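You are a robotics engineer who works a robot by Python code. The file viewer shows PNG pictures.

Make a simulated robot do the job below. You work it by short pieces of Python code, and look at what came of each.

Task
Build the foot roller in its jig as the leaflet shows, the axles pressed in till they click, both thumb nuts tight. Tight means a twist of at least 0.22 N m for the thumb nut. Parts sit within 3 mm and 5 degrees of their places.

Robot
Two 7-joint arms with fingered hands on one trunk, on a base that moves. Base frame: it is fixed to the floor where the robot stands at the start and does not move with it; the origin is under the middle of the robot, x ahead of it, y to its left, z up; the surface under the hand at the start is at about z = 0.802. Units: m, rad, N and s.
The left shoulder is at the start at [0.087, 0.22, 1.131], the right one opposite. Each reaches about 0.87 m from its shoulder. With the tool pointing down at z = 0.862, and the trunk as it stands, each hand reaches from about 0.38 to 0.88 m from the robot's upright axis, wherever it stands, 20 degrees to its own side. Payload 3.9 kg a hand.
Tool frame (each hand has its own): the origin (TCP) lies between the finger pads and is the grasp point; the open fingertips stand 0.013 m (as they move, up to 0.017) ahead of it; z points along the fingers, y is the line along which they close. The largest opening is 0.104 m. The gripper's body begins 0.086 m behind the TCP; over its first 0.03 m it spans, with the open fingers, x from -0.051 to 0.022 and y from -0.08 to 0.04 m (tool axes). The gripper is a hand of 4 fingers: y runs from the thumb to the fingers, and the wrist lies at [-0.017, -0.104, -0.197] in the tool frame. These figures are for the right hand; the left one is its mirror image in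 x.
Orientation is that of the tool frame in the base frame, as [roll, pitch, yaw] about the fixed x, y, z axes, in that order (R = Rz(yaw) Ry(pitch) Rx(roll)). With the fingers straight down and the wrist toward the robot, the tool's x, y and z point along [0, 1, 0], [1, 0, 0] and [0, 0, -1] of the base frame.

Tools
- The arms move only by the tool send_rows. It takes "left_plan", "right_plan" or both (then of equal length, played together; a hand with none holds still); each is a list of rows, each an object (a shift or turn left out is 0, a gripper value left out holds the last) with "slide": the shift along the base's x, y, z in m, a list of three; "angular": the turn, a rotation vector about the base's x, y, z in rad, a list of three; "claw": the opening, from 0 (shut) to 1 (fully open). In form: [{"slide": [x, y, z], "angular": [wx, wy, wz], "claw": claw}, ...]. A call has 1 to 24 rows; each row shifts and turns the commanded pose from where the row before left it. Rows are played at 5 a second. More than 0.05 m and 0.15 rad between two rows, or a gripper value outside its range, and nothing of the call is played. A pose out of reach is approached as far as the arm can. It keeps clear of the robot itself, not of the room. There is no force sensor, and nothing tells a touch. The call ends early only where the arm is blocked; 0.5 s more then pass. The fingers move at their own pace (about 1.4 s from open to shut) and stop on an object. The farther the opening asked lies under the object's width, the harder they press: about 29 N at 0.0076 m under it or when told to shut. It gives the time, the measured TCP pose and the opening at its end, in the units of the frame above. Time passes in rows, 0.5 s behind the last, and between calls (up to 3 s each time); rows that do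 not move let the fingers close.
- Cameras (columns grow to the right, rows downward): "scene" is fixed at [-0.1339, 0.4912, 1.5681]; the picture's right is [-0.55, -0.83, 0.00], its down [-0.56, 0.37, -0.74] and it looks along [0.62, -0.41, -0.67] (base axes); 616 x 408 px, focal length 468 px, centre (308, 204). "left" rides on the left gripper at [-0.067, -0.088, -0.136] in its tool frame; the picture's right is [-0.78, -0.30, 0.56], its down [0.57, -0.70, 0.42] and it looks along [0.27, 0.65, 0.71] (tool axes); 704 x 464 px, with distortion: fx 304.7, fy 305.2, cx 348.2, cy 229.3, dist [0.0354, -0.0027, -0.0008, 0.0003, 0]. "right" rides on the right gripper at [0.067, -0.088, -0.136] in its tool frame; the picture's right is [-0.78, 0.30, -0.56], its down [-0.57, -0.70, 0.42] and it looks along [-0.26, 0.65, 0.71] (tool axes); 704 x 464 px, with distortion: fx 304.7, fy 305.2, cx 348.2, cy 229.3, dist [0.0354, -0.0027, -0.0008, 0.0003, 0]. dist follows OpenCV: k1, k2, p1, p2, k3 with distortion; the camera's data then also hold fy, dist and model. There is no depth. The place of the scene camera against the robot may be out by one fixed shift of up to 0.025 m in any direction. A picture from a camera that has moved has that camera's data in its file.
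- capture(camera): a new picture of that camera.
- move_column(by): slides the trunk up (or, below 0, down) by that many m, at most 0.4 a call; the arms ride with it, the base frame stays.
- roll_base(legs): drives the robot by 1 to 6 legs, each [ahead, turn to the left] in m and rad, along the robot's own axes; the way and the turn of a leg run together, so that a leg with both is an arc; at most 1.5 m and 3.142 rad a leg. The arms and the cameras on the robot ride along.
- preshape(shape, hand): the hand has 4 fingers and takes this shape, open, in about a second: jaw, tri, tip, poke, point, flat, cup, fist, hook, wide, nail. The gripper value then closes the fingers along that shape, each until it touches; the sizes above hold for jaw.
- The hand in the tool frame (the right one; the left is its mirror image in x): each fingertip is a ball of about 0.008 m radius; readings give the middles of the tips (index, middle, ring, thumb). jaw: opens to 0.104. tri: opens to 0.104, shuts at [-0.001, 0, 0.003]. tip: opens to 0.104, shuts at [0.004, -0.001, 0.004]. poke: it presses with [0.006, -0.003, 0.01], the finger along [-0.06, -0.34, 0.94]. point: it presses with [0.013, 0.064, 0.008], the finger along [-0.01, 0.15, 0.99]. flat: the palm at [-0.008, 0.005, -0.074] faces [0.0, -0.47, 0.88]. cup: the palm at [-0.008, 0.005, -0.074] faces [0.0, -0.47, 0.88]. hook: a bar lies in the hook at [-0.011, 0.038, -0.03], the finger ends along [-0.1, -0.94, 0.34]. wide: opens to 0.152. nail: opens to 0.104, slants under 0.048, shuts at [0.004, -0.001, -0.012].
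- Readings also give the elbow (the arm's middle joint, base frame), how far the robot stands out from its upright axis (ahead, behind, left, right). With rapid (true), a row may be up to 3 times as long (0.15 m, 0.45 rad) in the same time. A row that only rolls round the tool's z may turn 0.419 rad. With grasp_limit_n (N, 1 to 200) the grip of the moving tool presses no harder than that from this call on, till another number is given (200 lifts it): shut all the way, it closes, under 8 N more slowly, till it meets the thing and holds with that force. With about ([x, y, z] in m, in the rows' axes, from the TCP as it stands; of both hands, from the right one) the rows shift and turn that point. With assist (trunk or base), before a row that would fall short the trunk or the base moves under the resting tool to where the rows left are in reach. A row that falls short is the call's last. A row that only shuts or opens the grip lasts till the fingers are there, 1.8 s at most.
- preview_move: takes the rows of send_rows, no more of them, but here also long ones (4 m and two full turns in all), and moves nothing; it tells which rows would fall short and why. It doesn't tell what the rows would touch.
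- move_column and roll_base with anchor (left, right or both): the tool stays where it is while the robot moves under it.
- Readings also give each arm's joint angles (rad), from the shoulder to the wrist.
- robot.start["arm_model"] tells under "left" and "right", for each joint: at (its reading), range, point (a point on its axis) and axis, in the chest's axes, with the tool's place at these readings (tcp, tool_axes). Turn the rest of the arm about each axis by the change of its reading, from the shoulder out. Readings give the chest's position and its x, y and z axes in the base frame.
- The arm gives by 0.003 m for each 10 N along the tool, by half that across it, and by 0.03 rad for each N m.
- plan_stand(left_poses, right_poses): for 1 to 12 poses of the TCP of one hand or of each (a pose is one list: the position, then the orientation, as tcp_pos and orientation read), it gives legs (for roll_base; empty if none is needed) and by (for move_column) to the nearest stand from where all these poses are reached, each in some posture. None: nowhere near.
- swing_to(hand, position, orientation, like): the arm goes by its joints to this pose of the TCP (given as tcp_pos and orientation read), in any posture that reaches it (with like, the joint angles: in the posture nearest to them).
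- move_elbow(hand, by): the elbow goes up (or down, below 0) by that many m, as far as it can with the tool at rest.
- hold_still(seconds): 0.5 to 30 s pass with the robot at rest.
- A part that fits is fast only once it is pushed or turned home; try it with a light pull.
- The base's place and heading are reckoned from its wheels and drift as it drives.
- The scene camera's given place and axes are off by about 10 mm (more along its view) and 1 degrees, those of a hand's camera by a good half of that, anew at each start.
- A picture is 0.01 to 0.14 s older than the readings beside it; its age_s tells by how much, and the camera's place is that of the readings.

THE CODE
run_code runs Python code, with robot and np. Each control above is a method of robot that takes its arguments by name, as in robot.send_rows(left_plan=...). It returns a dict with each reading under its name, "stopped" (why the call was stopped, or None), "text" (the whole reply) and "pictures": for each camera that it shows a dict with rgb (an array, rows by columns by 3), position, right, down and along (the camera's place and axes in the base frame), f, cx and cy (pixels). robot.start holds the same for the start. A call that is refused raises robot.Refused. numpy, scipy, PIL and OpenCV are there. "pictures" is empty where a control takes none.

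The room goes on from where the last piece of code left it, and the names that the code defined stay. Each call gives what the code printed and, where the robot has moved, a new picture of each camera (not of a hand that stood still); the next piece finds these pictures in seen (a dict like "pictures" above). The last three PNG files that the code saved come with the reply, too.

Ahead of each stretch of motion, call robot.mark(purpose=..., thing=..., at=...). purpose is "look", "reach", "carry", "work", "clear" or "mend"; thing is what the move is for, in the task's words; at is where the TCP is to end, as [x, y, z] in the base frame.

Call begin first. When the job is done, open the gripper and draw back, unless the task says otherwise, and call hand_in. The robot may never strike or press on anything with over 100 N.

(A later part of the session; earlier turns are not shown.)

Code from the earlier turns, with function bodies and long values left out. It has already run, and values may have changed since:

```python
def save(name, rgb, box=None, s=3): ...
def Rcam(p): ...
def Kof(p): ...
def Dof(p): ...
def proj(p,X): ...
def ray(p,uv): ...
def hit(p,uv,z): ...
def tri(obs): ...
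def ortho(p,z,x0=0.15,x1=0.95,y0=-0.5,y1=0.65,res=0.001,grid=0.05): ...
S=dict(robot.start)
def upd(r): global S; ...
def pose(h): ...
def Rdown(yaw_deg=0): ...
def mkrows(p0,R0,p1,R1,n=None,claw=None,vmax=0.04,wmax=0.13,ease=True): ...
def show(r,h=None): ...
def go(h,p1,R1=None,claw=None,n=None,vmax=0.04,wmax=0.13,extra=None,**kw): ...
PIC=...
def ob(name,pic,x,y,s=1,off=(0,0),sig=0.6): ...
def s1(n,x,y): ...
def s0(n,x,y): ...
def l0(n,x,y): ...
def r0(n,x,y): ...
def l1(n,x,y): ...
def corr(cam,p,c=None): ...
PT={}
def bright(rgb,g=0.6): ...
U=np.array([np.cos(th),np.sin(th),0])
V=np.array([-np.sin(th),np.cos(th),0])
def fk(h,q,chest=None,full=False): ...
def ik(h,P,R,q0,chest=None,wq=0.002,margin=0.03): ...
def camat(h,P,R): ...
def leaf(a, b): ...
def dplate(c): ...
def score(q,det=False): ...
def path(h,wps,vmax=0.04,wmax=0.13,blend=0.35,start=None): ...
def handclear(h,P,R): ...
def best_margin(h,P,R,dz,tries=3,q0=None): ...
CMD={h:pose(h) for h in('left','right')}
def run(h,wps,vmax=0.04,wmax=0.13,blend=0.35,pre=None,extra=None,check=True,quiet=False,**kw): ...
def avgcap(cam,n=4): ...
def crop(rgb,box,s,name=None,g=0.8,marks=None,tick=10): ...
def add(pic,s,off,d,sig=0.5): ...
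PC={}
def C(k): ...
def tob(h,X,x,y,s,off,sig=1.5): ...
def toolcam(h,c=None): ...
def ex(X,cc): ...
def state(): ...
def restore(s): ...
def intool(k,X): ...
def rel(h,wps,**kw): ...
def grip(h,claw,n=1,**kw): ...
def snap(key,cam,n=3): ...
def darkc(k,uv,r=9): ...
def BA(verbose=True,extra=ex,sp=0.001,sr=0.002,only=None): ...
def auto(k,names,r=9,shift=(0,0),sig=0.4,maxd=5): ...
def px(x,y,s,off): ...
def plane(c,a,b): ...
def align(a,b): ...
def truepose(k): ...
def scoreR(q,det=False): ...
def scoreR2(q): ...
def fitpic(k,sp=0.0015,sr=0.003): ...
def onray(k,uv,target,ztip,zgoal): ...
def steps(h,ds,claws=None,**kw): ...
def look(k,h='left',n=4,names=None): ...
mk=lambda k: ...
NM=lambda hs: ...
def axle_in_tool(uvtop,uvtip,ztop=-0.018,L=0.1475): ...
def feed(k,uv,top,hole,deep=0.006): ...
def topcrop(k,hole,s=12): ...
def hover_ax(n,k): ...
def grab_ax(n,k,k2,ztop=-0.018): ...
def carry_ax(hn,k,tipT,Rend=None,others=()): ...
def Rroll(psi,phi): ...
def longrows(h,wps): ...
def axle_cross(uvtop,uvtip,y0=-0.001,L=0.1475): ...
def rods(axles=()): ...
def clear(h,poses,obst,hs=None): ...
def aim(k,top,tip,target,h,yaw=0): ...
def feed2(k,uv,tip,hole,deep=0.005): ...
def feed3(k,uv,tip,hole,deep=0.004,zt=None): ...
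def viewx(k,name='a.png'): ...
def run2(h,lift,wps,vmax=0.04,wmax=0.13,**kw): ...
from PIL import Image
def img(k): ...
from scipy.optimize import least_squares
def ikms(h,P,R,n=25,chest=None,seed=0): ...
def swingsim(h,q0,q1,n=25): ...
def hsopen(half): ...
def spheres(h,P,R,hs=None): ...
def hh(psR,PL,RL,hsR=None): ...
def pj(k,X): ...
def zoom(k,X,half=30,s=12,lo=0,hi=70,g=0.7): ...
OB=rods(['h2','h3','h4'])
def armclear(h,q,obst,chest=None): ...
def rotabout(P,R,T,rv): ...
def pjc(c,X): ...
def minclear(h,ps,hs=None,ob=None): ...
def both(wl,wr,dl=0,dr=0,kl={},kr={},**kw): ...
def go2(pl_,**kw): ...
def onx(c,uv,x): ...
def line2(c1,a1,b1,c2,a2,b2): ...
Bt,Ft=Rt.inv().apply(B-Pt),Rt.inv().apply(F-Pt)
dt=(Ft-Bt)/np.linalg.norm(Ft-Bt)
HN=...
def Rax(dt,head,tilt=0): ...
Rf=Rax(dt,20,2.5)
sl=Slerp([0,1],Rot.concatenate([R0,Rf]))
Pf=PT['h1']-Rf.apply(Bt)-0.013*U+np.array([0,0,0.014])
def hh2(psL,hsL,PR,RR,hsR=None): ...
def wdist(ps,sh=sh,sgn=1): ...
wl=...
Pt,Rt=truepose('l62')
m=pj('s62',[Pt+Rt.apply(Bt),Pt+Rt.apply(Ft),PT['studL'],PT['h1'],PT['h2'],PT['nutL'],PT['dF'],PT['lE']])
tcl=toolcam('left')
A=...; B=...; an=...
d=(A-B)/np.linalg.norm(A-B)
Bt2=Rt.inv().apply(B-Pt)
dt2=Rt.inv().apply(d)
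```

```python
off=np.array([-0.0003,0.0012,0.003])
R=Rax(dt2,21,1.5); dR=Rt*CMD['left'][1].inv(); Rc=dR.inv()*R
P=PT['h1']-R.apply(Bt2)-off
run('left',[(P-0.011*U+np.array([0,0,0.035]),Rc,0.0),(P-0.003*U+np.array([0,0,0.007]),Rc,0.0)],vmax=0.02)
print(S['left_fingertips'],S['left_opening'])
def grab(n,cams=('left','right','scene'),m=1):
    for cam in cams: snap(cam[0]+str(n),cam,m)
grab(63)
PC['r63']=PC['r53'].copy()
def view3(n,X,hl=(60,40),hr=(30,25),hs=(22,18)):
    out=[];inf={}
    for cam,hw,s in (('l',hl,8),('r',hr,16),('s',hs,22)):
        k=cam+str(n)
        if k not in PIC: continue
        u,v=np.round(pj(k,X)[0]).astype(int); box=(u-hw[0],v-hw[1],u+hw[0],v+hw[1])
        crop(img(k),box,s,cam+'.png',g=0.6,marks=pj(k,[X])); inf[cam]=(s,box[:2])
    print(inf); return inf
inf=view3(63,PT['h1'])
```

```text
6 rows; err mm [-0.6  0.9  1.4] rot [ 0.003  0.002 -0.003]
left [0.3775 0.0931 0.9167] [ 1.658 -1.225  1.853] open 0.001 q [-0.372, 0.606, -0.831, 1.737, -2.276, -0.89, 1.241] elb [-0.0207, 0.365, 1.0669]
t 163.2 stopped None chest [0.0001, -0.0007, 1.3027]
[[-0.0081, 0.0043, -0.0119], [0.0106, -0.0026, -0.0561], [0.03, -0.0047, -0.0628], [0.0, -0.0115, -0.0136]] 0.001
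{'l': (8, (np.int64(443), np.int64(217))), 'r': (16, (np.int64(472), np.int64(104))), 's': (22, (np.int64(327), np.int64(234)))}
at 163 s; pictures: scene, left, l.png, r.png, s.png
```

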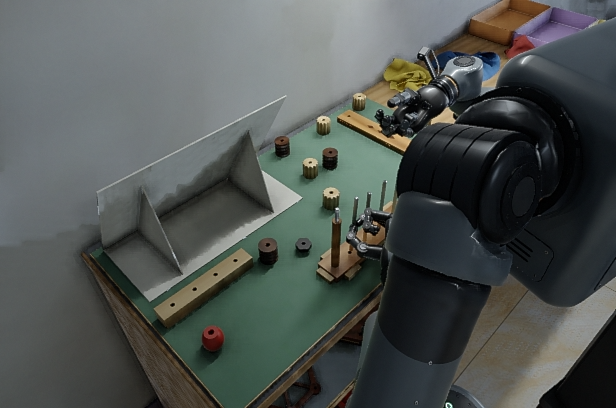

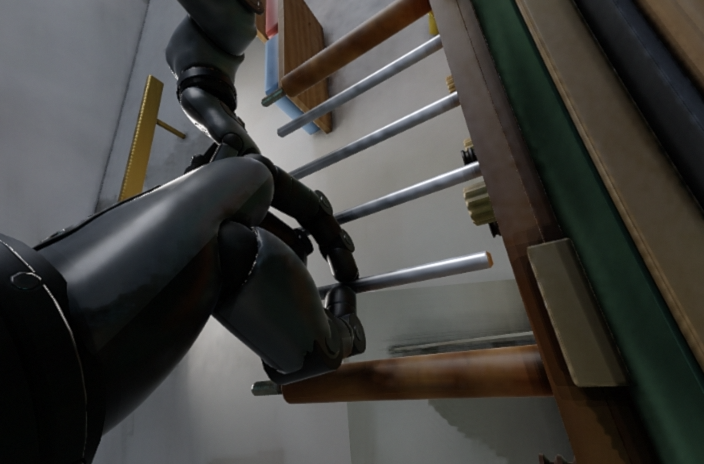

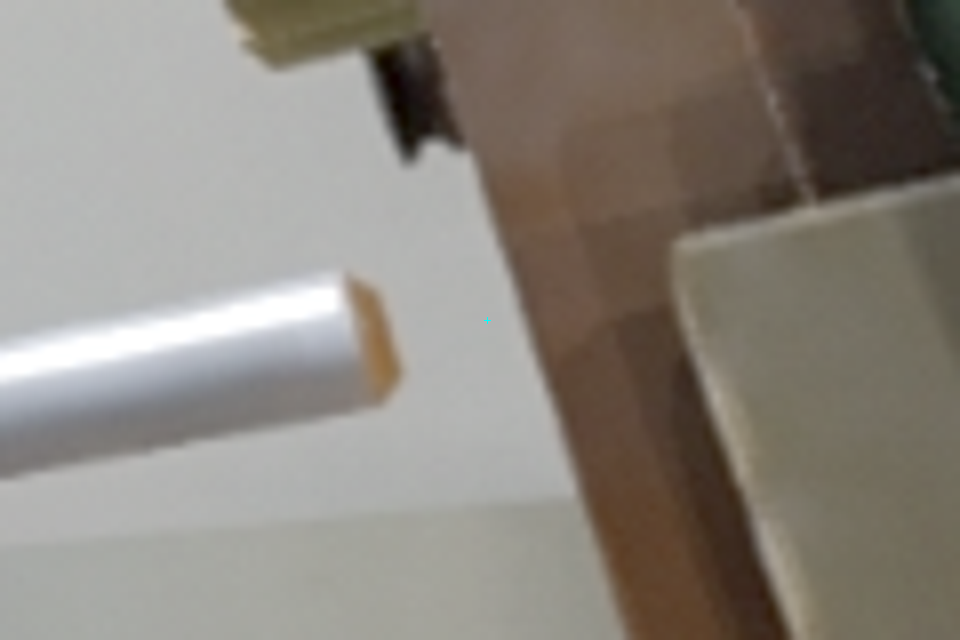

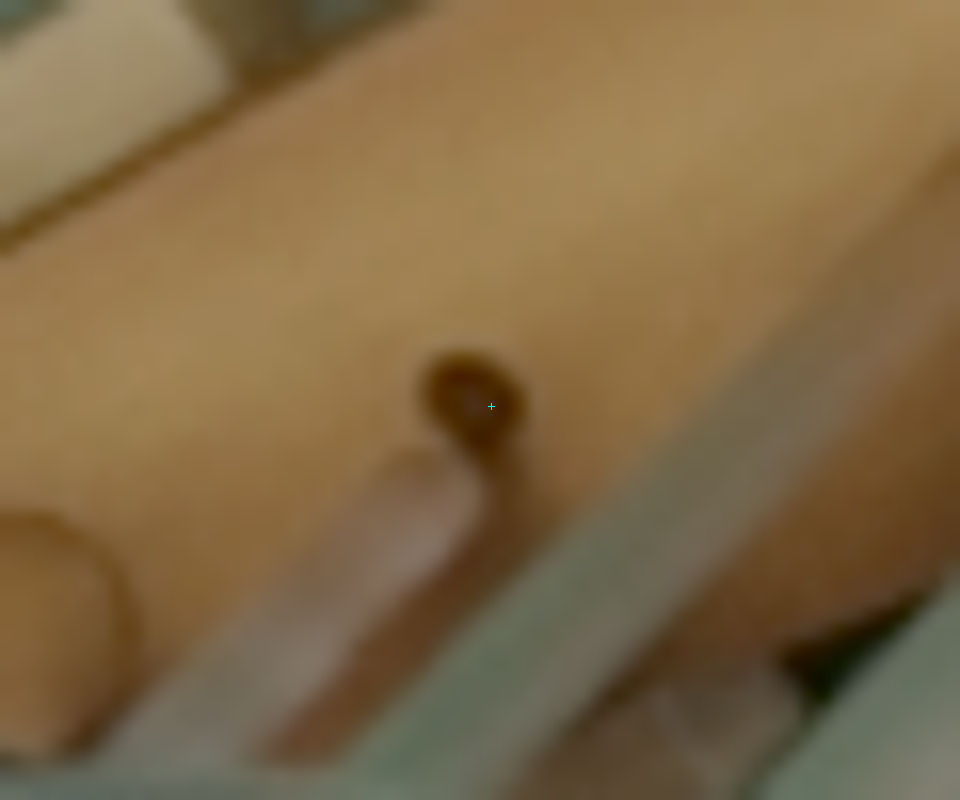

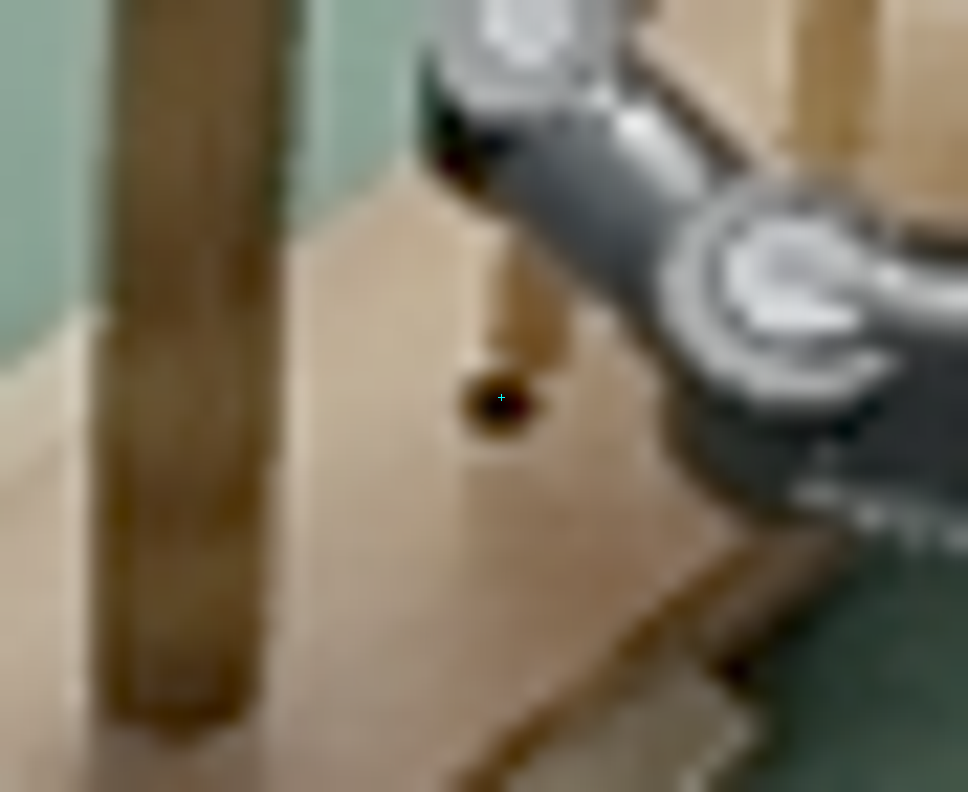

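```python
def reloff(items,H):
    # items: (key, uv_tip, uv_hole or None, sigma)
    def f(d):
        r=[]
        for k,ut,uh,sg in items:
            p=pj(k,[H+d,H])
            r.append(((p[0]-p[1])-(ut-uh))/sg if uh is not None else (p[0]-ut)/sg)
        return np.concatenate(r)
    s=least_squares(f,np.zeros(3),x_scale=0.001); cov=np.linalg.inv(s.jac.T@s.jac)
    print('offset mm xyz',np.round(s.x*1000,2),'u,v',round(s.x@U*1000,2),round(s.x@V*1000,2),'sd',np.round(np.sqrt(np.diag(cov))*1000,2),'res',np.round(s.fun,1)); return s.x
it=[('r63',px(435,495,*inf['r']),px(472,397,*inf['r']),0.5),('s63',px(535,347,*inf['s']),px(499,404,*inf['s']),0.3)]
reloff(it,PT['h1'])
crop(img('l63'),(410,20,600,420),3,'a.png',g=0.55,marks=pj('l63',[PT['h1'],PT['h2'],PT['h3'],PT['h4'],[*PT['studL'][:2],0.8306]]))
crop(img('l63'),(440,140,580,410),5,'b.png',g=0.55,marks=pj('l63',[PT['h1'],PT['h2'],[*PT['studL'][:2],0.8306]]))
print(C('l63')['position'])
```

```text
offset mm xyz [-2.47 -1.95  9.37] u,v -2.81 -1.42 sd [0.49 0.51 0.59] res [-0.1 -0.1  0.1  0. ]
[0.2167 0.1    0.8244]
at 163 s; pictures: a.png, b.png
```

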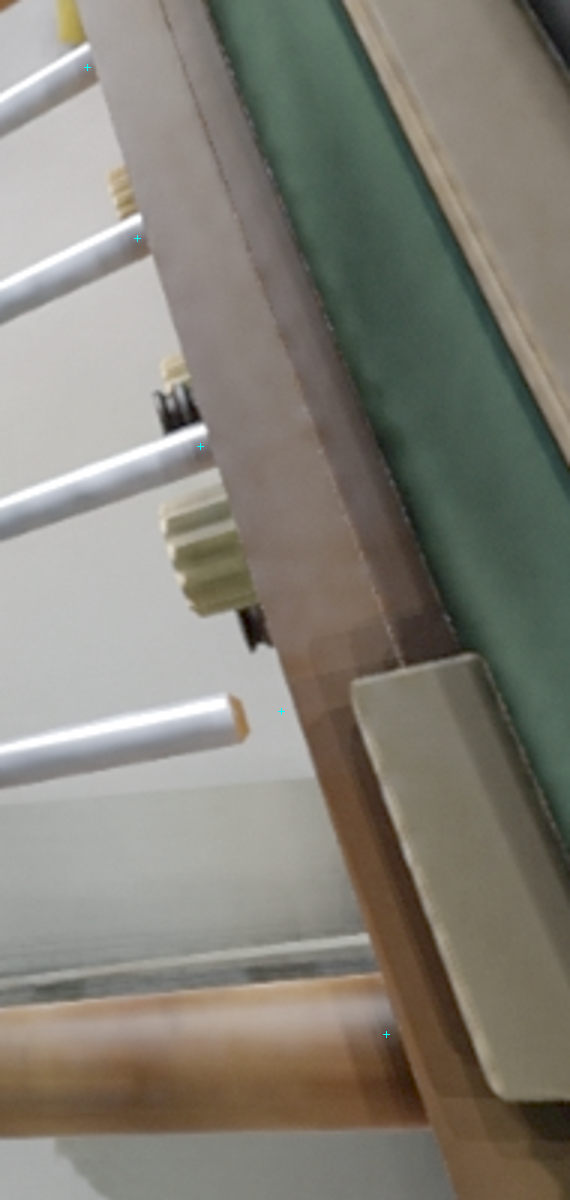

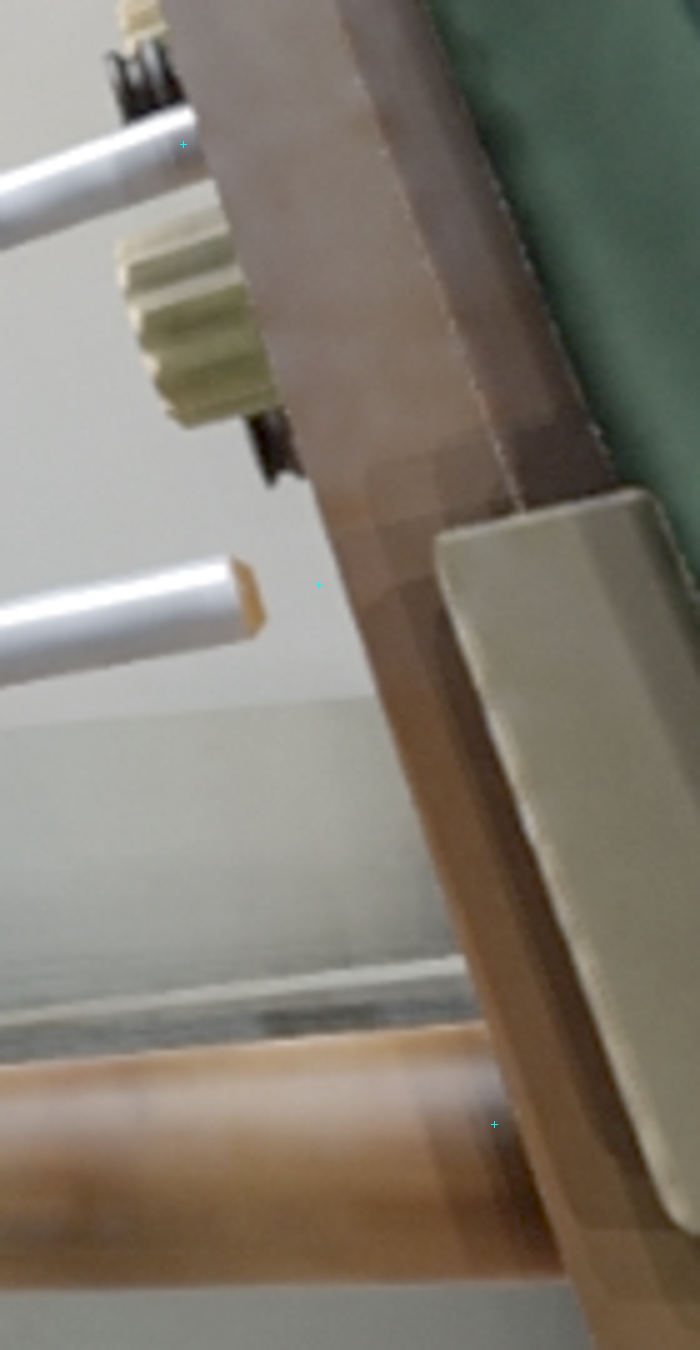

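```python
steps('left',[[0.0015,0.0012,-0.004],[0.001,0.0007,-0.003]])
grab(64); PC['r64']=PC['r53'].copy()
inf=view3(64,PT['h1']); print(S['left_opening'])
```

```text
err mm [-0.6  0.9  0.6] rot [ 0.004  0.002 -0.004] pos [0.38   0.095  0.9089] open 0.001 None 164.0
{'l': (8, (np.int64(426), np.int64(217))), 'r': (16, (np.int64(473), np.int64(104))), 's': (22, (np.int64(327), np.int64(234)))}
0.001
at 164 s; pictures: scene, left, l.png, r.png, s.png
```

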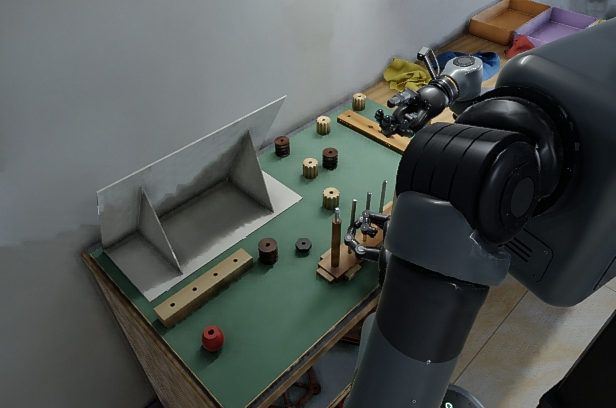

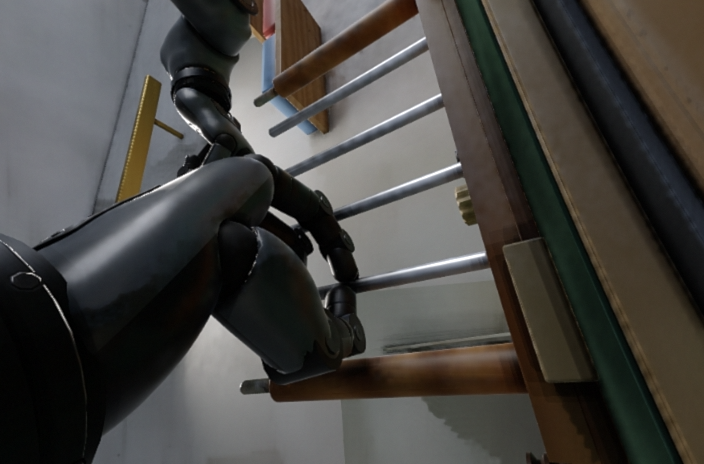

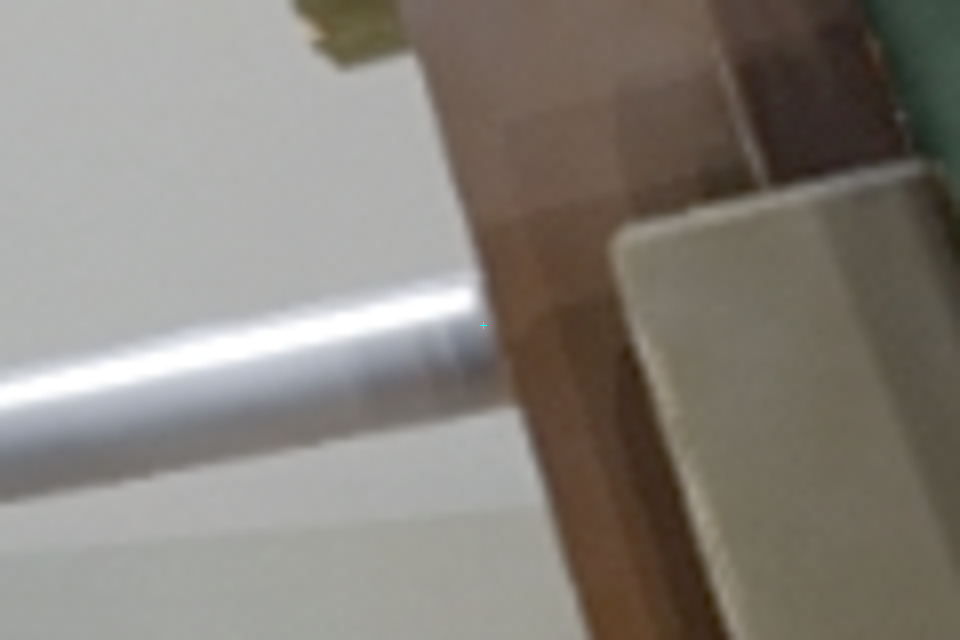

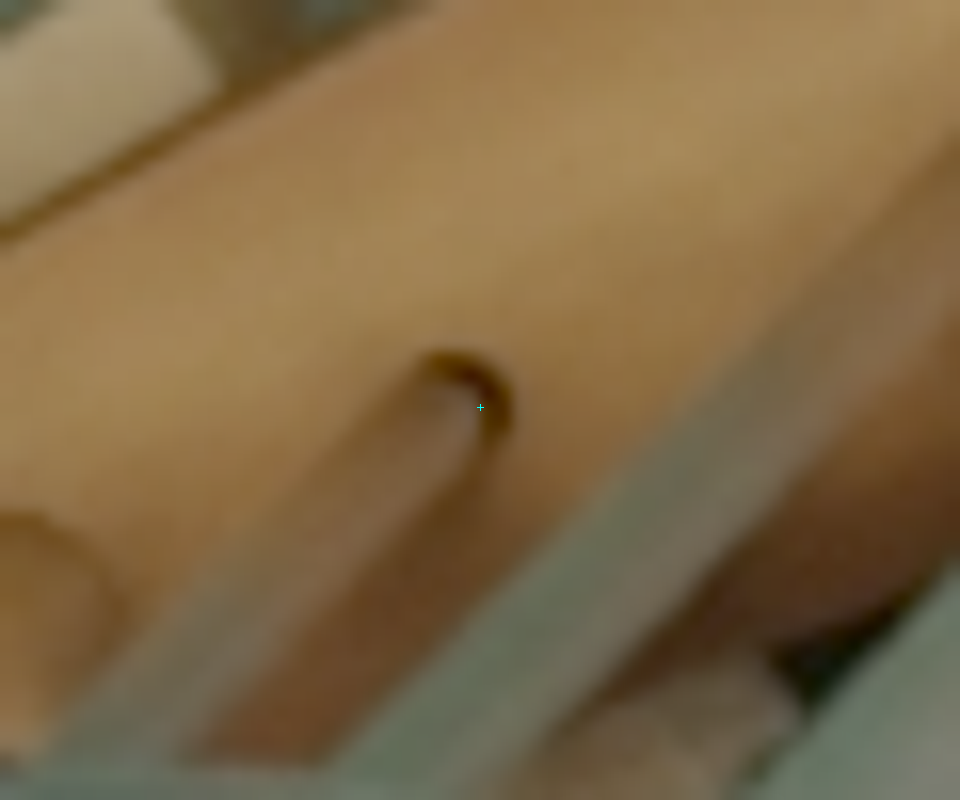

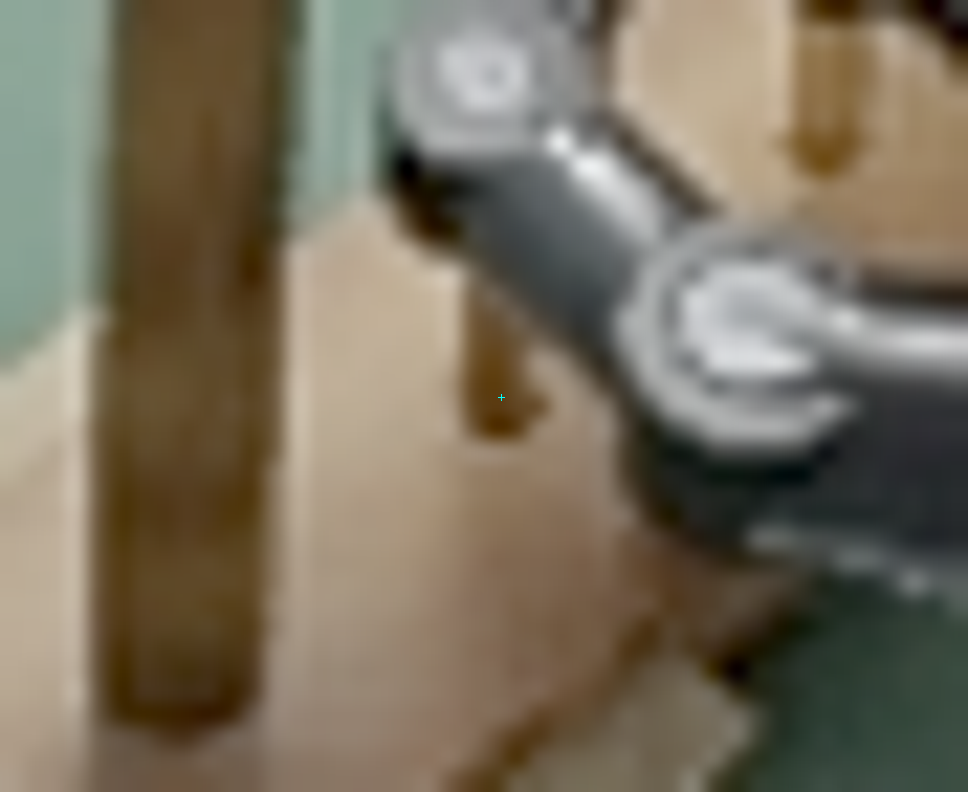

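```python
robot.mark(purpose='work',thing='fourth axle',at=[0.381,0.094,0.898])
steps('left',[[0,-0.0003,-0.002],[0.0003,0,-0.0025],[0.0004,0,-0.0025],[0.0004,0,-0.0025]])
grab(65); PC['r65']=PC['r53'].copy(); print(S['left_opening'],S['left_fingertips'])
def sv(k,name): crop(img(k),(320,185,400,275),11,name,g=0.7,marks=pj(k,[PT['th1'],PT['th1']+[0,0,0.012],PT['th2'],PT['th3']]))
sv('s64','a.png'); sv('s65','b.png')
crop(img('r65'),(473,104,533,154),16,'r.png',g=0.6)
```

```text
err mm [ 0.1  1.6 -0.1] rot [-0.001 -0.003  0.002] pos [0.3818 0.0954 0.8987] open 0.0005 None 165.1
0.0005 [[-0.0087, 0.0038, -0.012], [0.0106, -0.0026, -0.0561], [0.03, -0.0047, -0.0628], [0.0006, -0.0135, -0.0128]]
at 165 s; pictures: scene, left, a.png, b.png, r.png
```

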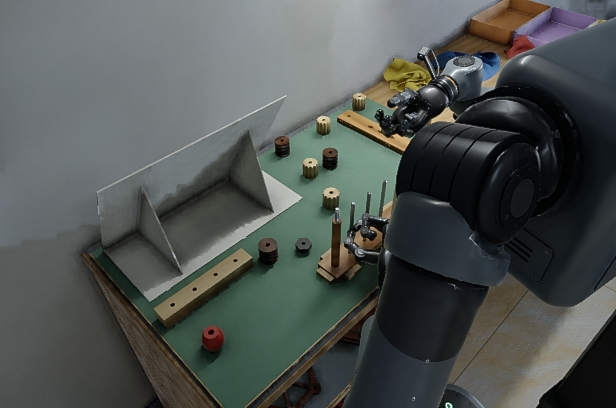

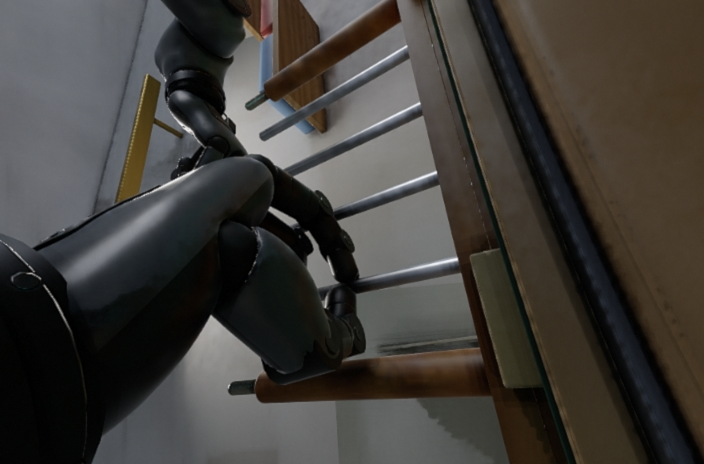

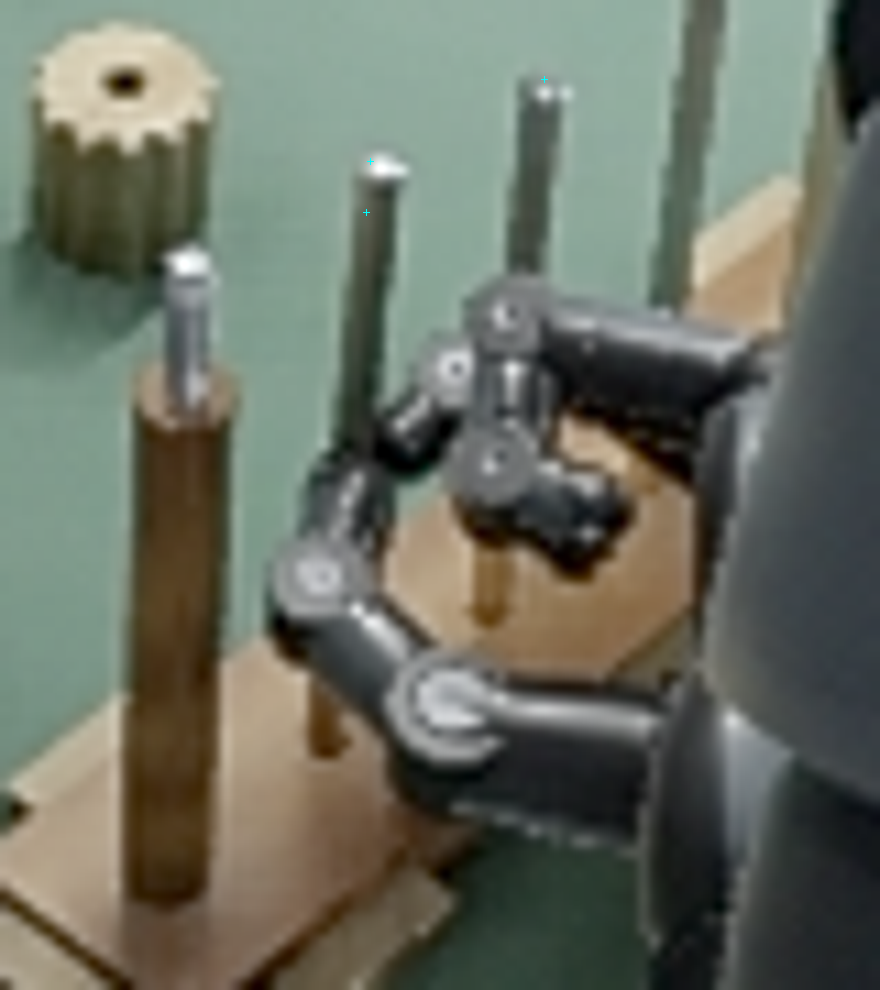

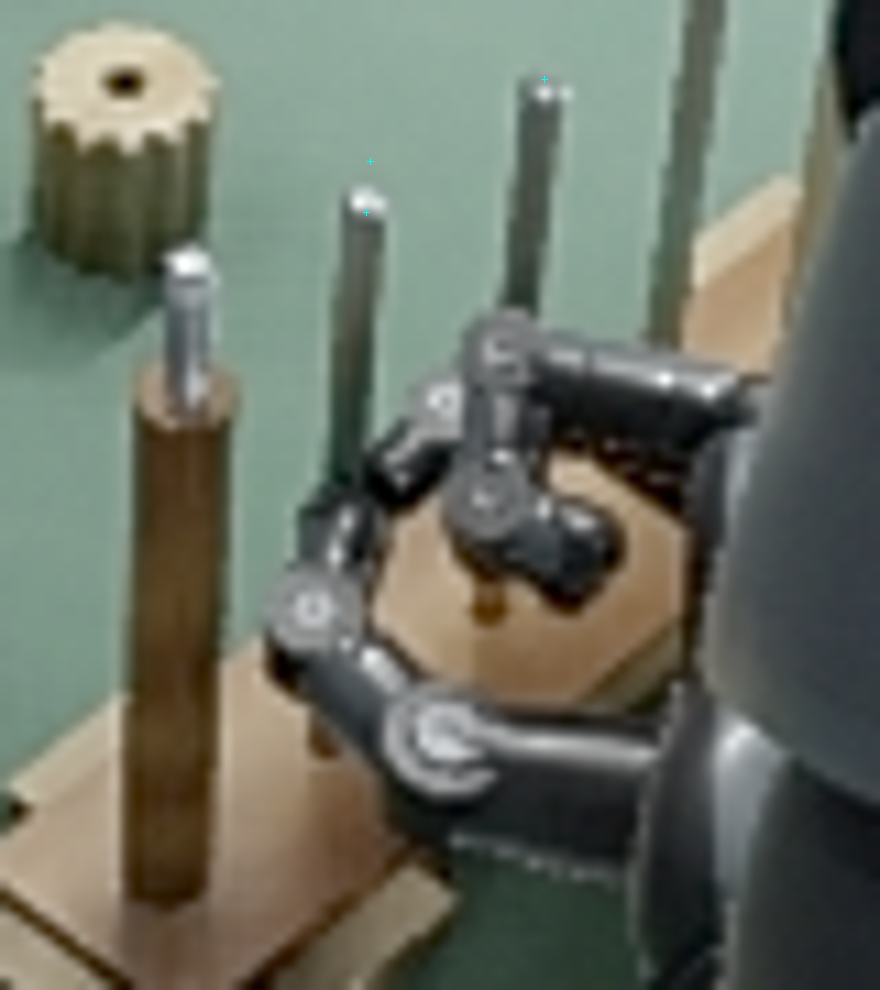

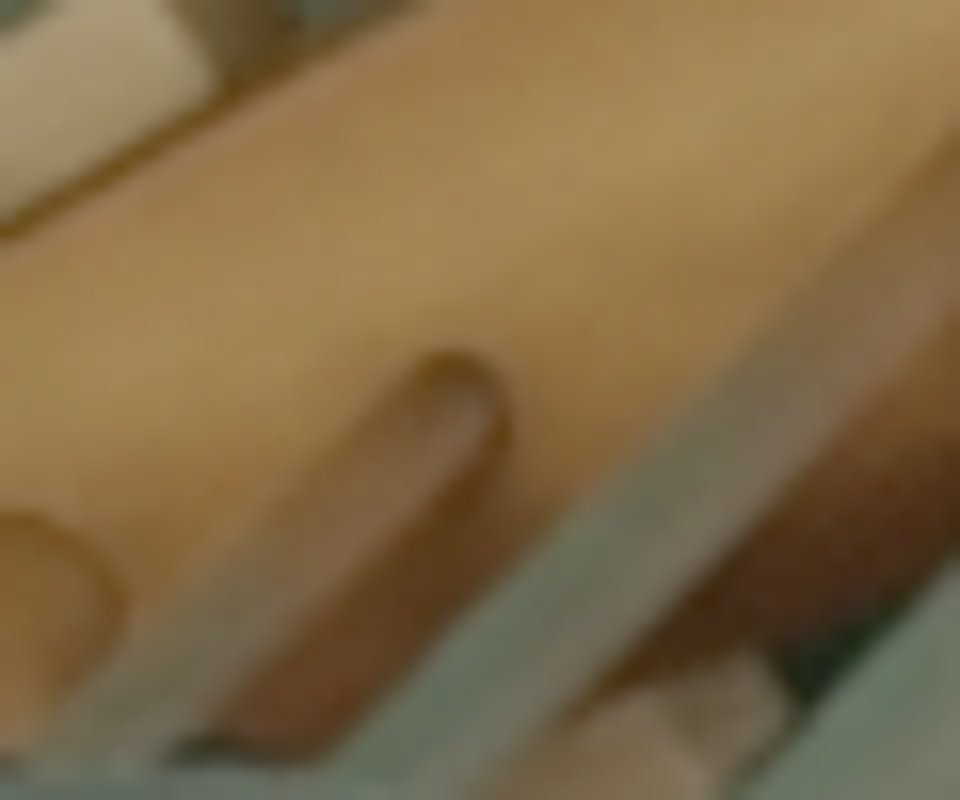

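```python
steps('left',[[0,0,0],[0,0,-0.003],[0,0,-0.003],[0,0,-0.0025],[0,0,-0.002]],claws=[0]*5,grasp_limit_n=12)
grab(66,('scene','left'),2); print(S['left_opening'],S['left_fingertips'])
sv('s66','b.png')
```

```text
err mm [-1.3  2.2  5.6] rot [-0.003 -0.009  0.005] pos [0.3804 0.096  0.8939] open 0.0 None 166.4
0.0 [[-0.0075, 0.0043, -0.011], [0.0109, -0.0022, -0.058], [0.0291, -0.005, -0.0627], [0.0021, -0.0114, -0.0132]]
at 166 s; pictures: scene, left, b.png
```

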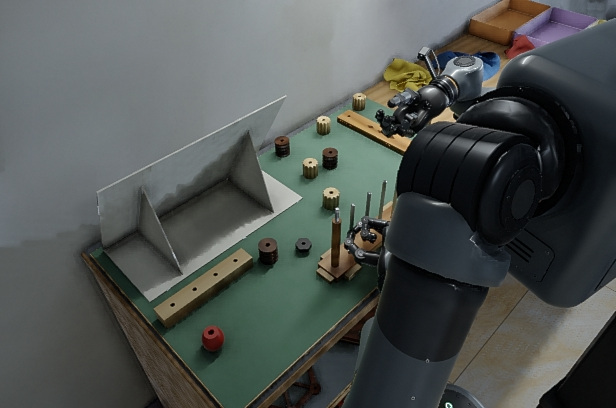

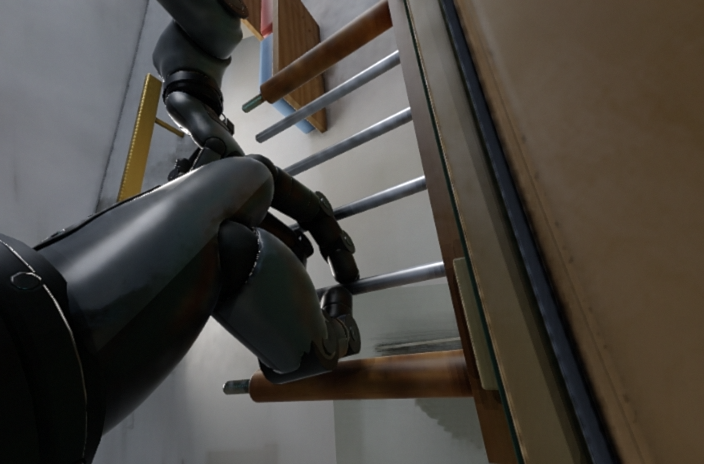

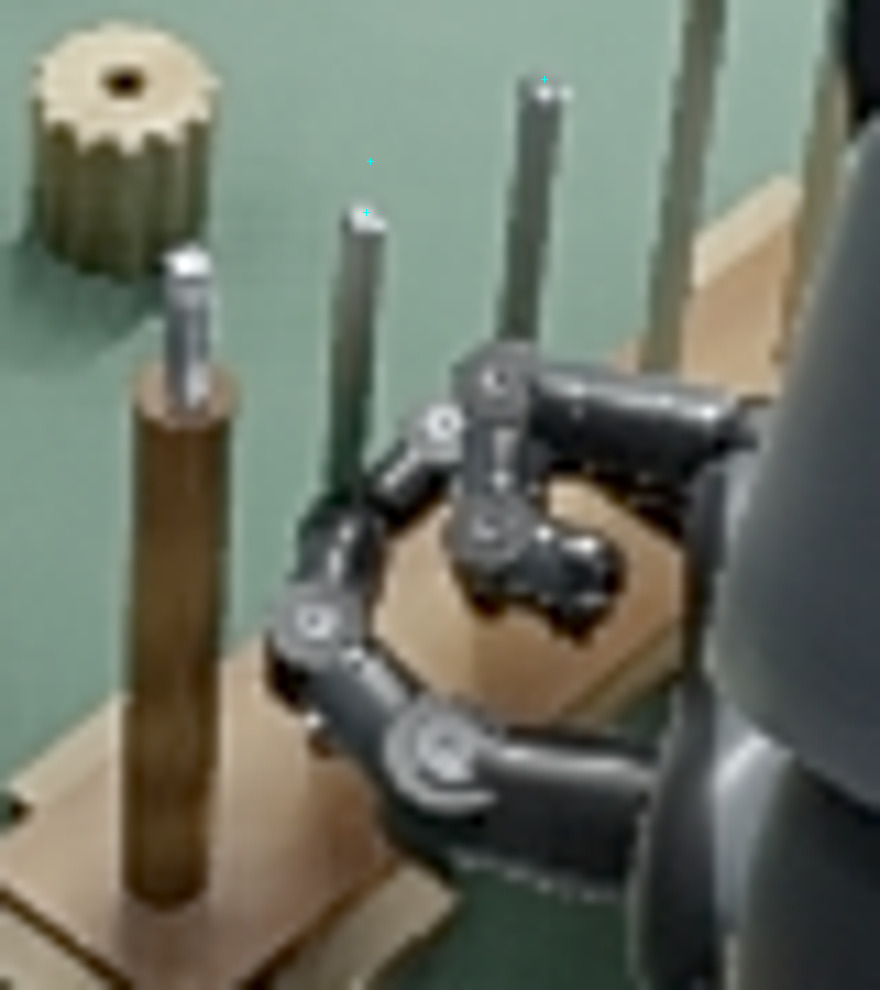

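```python
steps('left',[[0,0,-0.002],[0,0,-0.002]])
grab(67,('scene','left'),3); print(S['left_opening'],S['left_fingertips'])
sv('s67','b.png')
def brightc(k,uv,r=4):
    d=PIC[k][1]; im=(d['rgbf'] if 'rgbf' in d else d['rgb']).astype(float)[...,2]
    u,v=np.round(uv).astype(int); sub=im[v-r:v+r+1,u-r:u+r+1]; w=np.clip(sub-np.percentile(sub,70),0,None)**2
    yy,xx=np.mgrid[v-r:v+r+1,u-r:u+r+1]; return np.round([(w*xx).sum()/w.sum(),(w*yy).sum()/w.sum()],2)
for k in ('s65','s66','s67'):
    print(k,[(brightc(k,pj(k,PT[n])[0])-pj(k,PT[n])[0]).round(2).tolist() for n in ('th1','th2','th3')])
```

```text
err mm [-1.5  1.9  8.2] rot [-0.005 -0.012  0.005] pos [0.3802 0.0957 0.8925] open 0.0 None 167.0
0.0 [[-0.0075, 0.0043, -0.011], [0.0109, -0.0022, -0.058], [0.0303, -0.0034, -0.064], [0.0027, -0.0111, -0.0132]]
s65 [[-0.07, -0.94], [0.5, 1.37], [1.59, 0.77]]
s66 [[0.04, 0.64], [0.52, 1.35], [1.59, 0.75]]
s67 [[0.04, 0.65], [0.52, 1.35], [1.58, 0.74]]
at 167 s; pictures: scene, b.png
```

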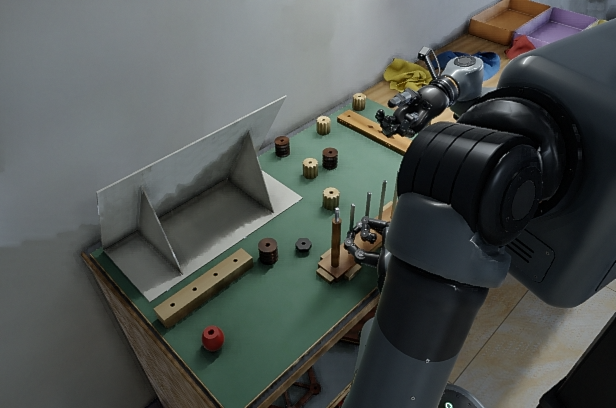

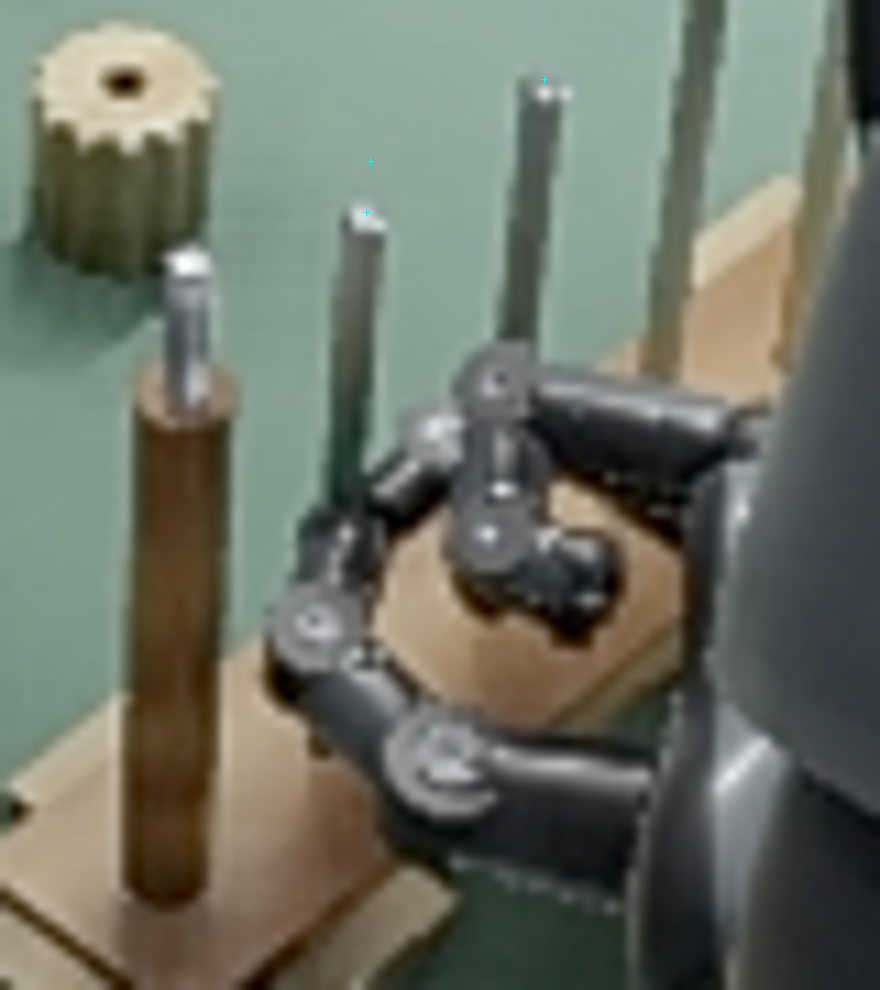

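```python
steps('left',[[0,0,0.005],[0,0,0.005],[0,0,0.004]])
grab(68,('scene','left','right'),2); print(S['left_opening'],S['left_fingertips'])
sv('s68','b.png')
for k in ('s67','s68'):
    print(k,[(brightc(k,pj(k,PT[n])[0])-pj(k,PT[n])[0]).round(2).tolist() for n in ('th1','th2','th3','studL')])
```

```text
err mm [-0.5  1.6 -1. ] rot [0.    0.002 0.001] pos [0.3812 0.0954 0.8973] open 0.0 None 168.1
0.0 [[-0.0075, 0.0043, -0.011], [0.0109, -0.0022, -0.058], [0.0303, -0.0034, -0.064], [0.0012, -0.0106, -0.0128]]
s67 [[0.04, 0.65], [0.52, 1.35], [1.58, 0.74], [-0.49, 0.14]]
s68 [[1.16, -0.8], [0.5, -0.72], [1.11, -0.07], [0.73, -1.85]]
at 168 s; pictures: scene, left, b.png
```

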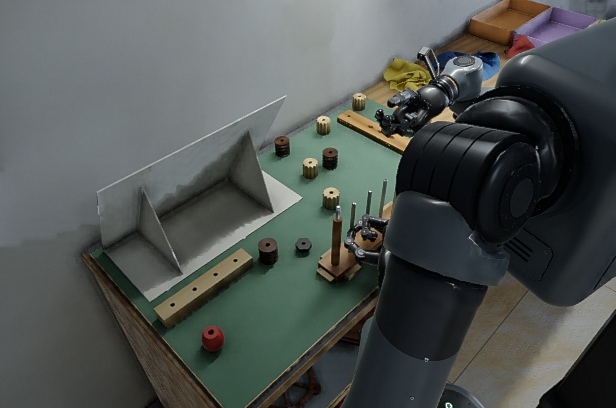

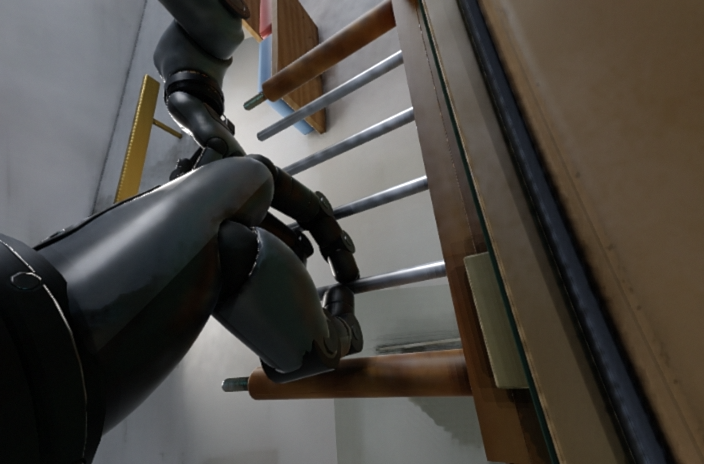

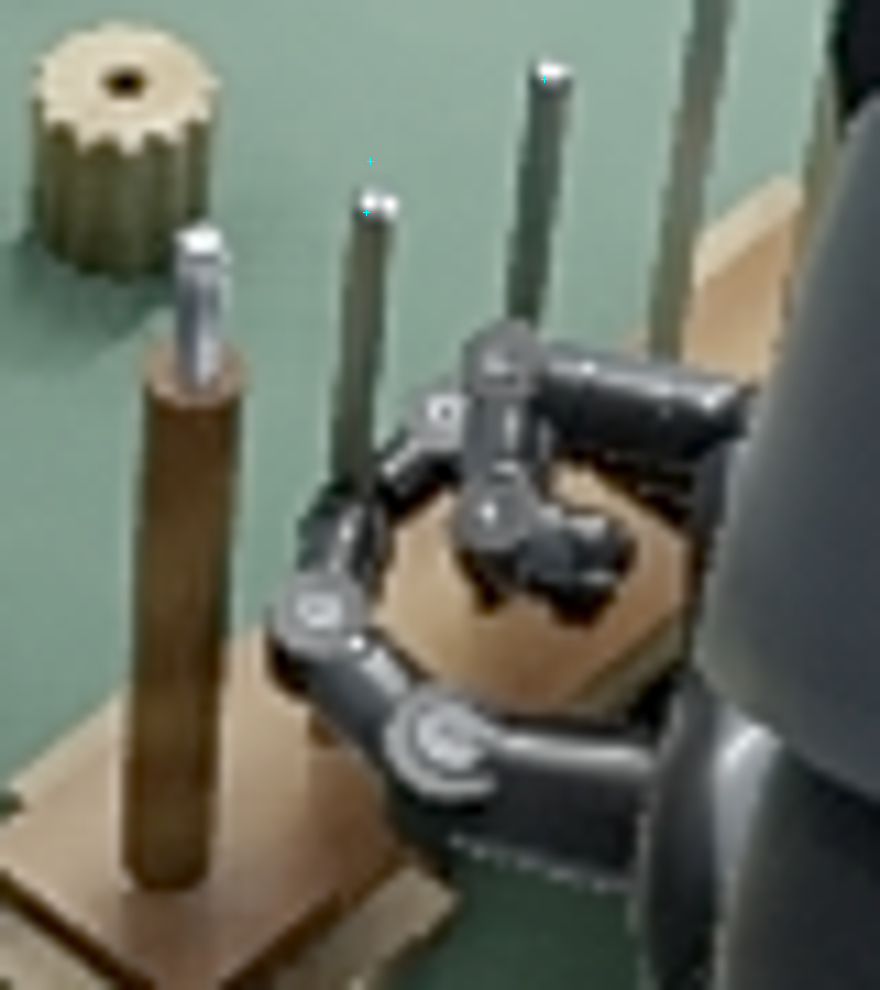

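```python
hz=np.array([np.cos(np.radians(18)),np.sin(np.radians(18)),0])
steps('left',[[0,0,-0.0025],[0,0,-0.002]])
robot.mark(purpose='clear',thing='fourth axle',at=[0.335,0.08,0.91])
steps('left',[-hz*0.0005,-hz*0.001,-hz*0.0015,-hz*0.003,-hz*0.006,-hz*0.012+[0,0,0.004],-hz*0.014+[0,0,0.012]],claws=[0.11]*7)
grab(69,('scene','left','right'),3); print(S['left_opening'])
sv('s69','b.png')
for k in ('s67','s69'):
    print(k,[(brightc(k,pj(k,PT[n])[0])-pj(k,PT[n])[0]).round(2).tolist() for n in ('th1','th2','th3','studL')])
Image.fromarray(bright(img('l69'))).resize((1408,928),Image.BICUBIC).save('a.png')
```

```text
err mm [-1.4  2.5  0.2] rot [ 0.    -0.003  0.004] pos [0.3803 0.0963 0.894 ] open 0.0 None 168.8
err mm [-0.5  0.8  2.3] rot [-0.    -0.     0.003] pos [0.345  0.0829 0.9121] open 0.012 None 171.5
0.012
s67 [[0.04, 0.65], [0.52, 1.35], [1.58, 0.74], [-0.49, 0.14]]
s69 [[0.08, 0.86], [-0.53, 1.13], [1.48, 0.74], [-0.36, 0.25]]
at 172 s; pictures: scene, left, b.png, a.png
```

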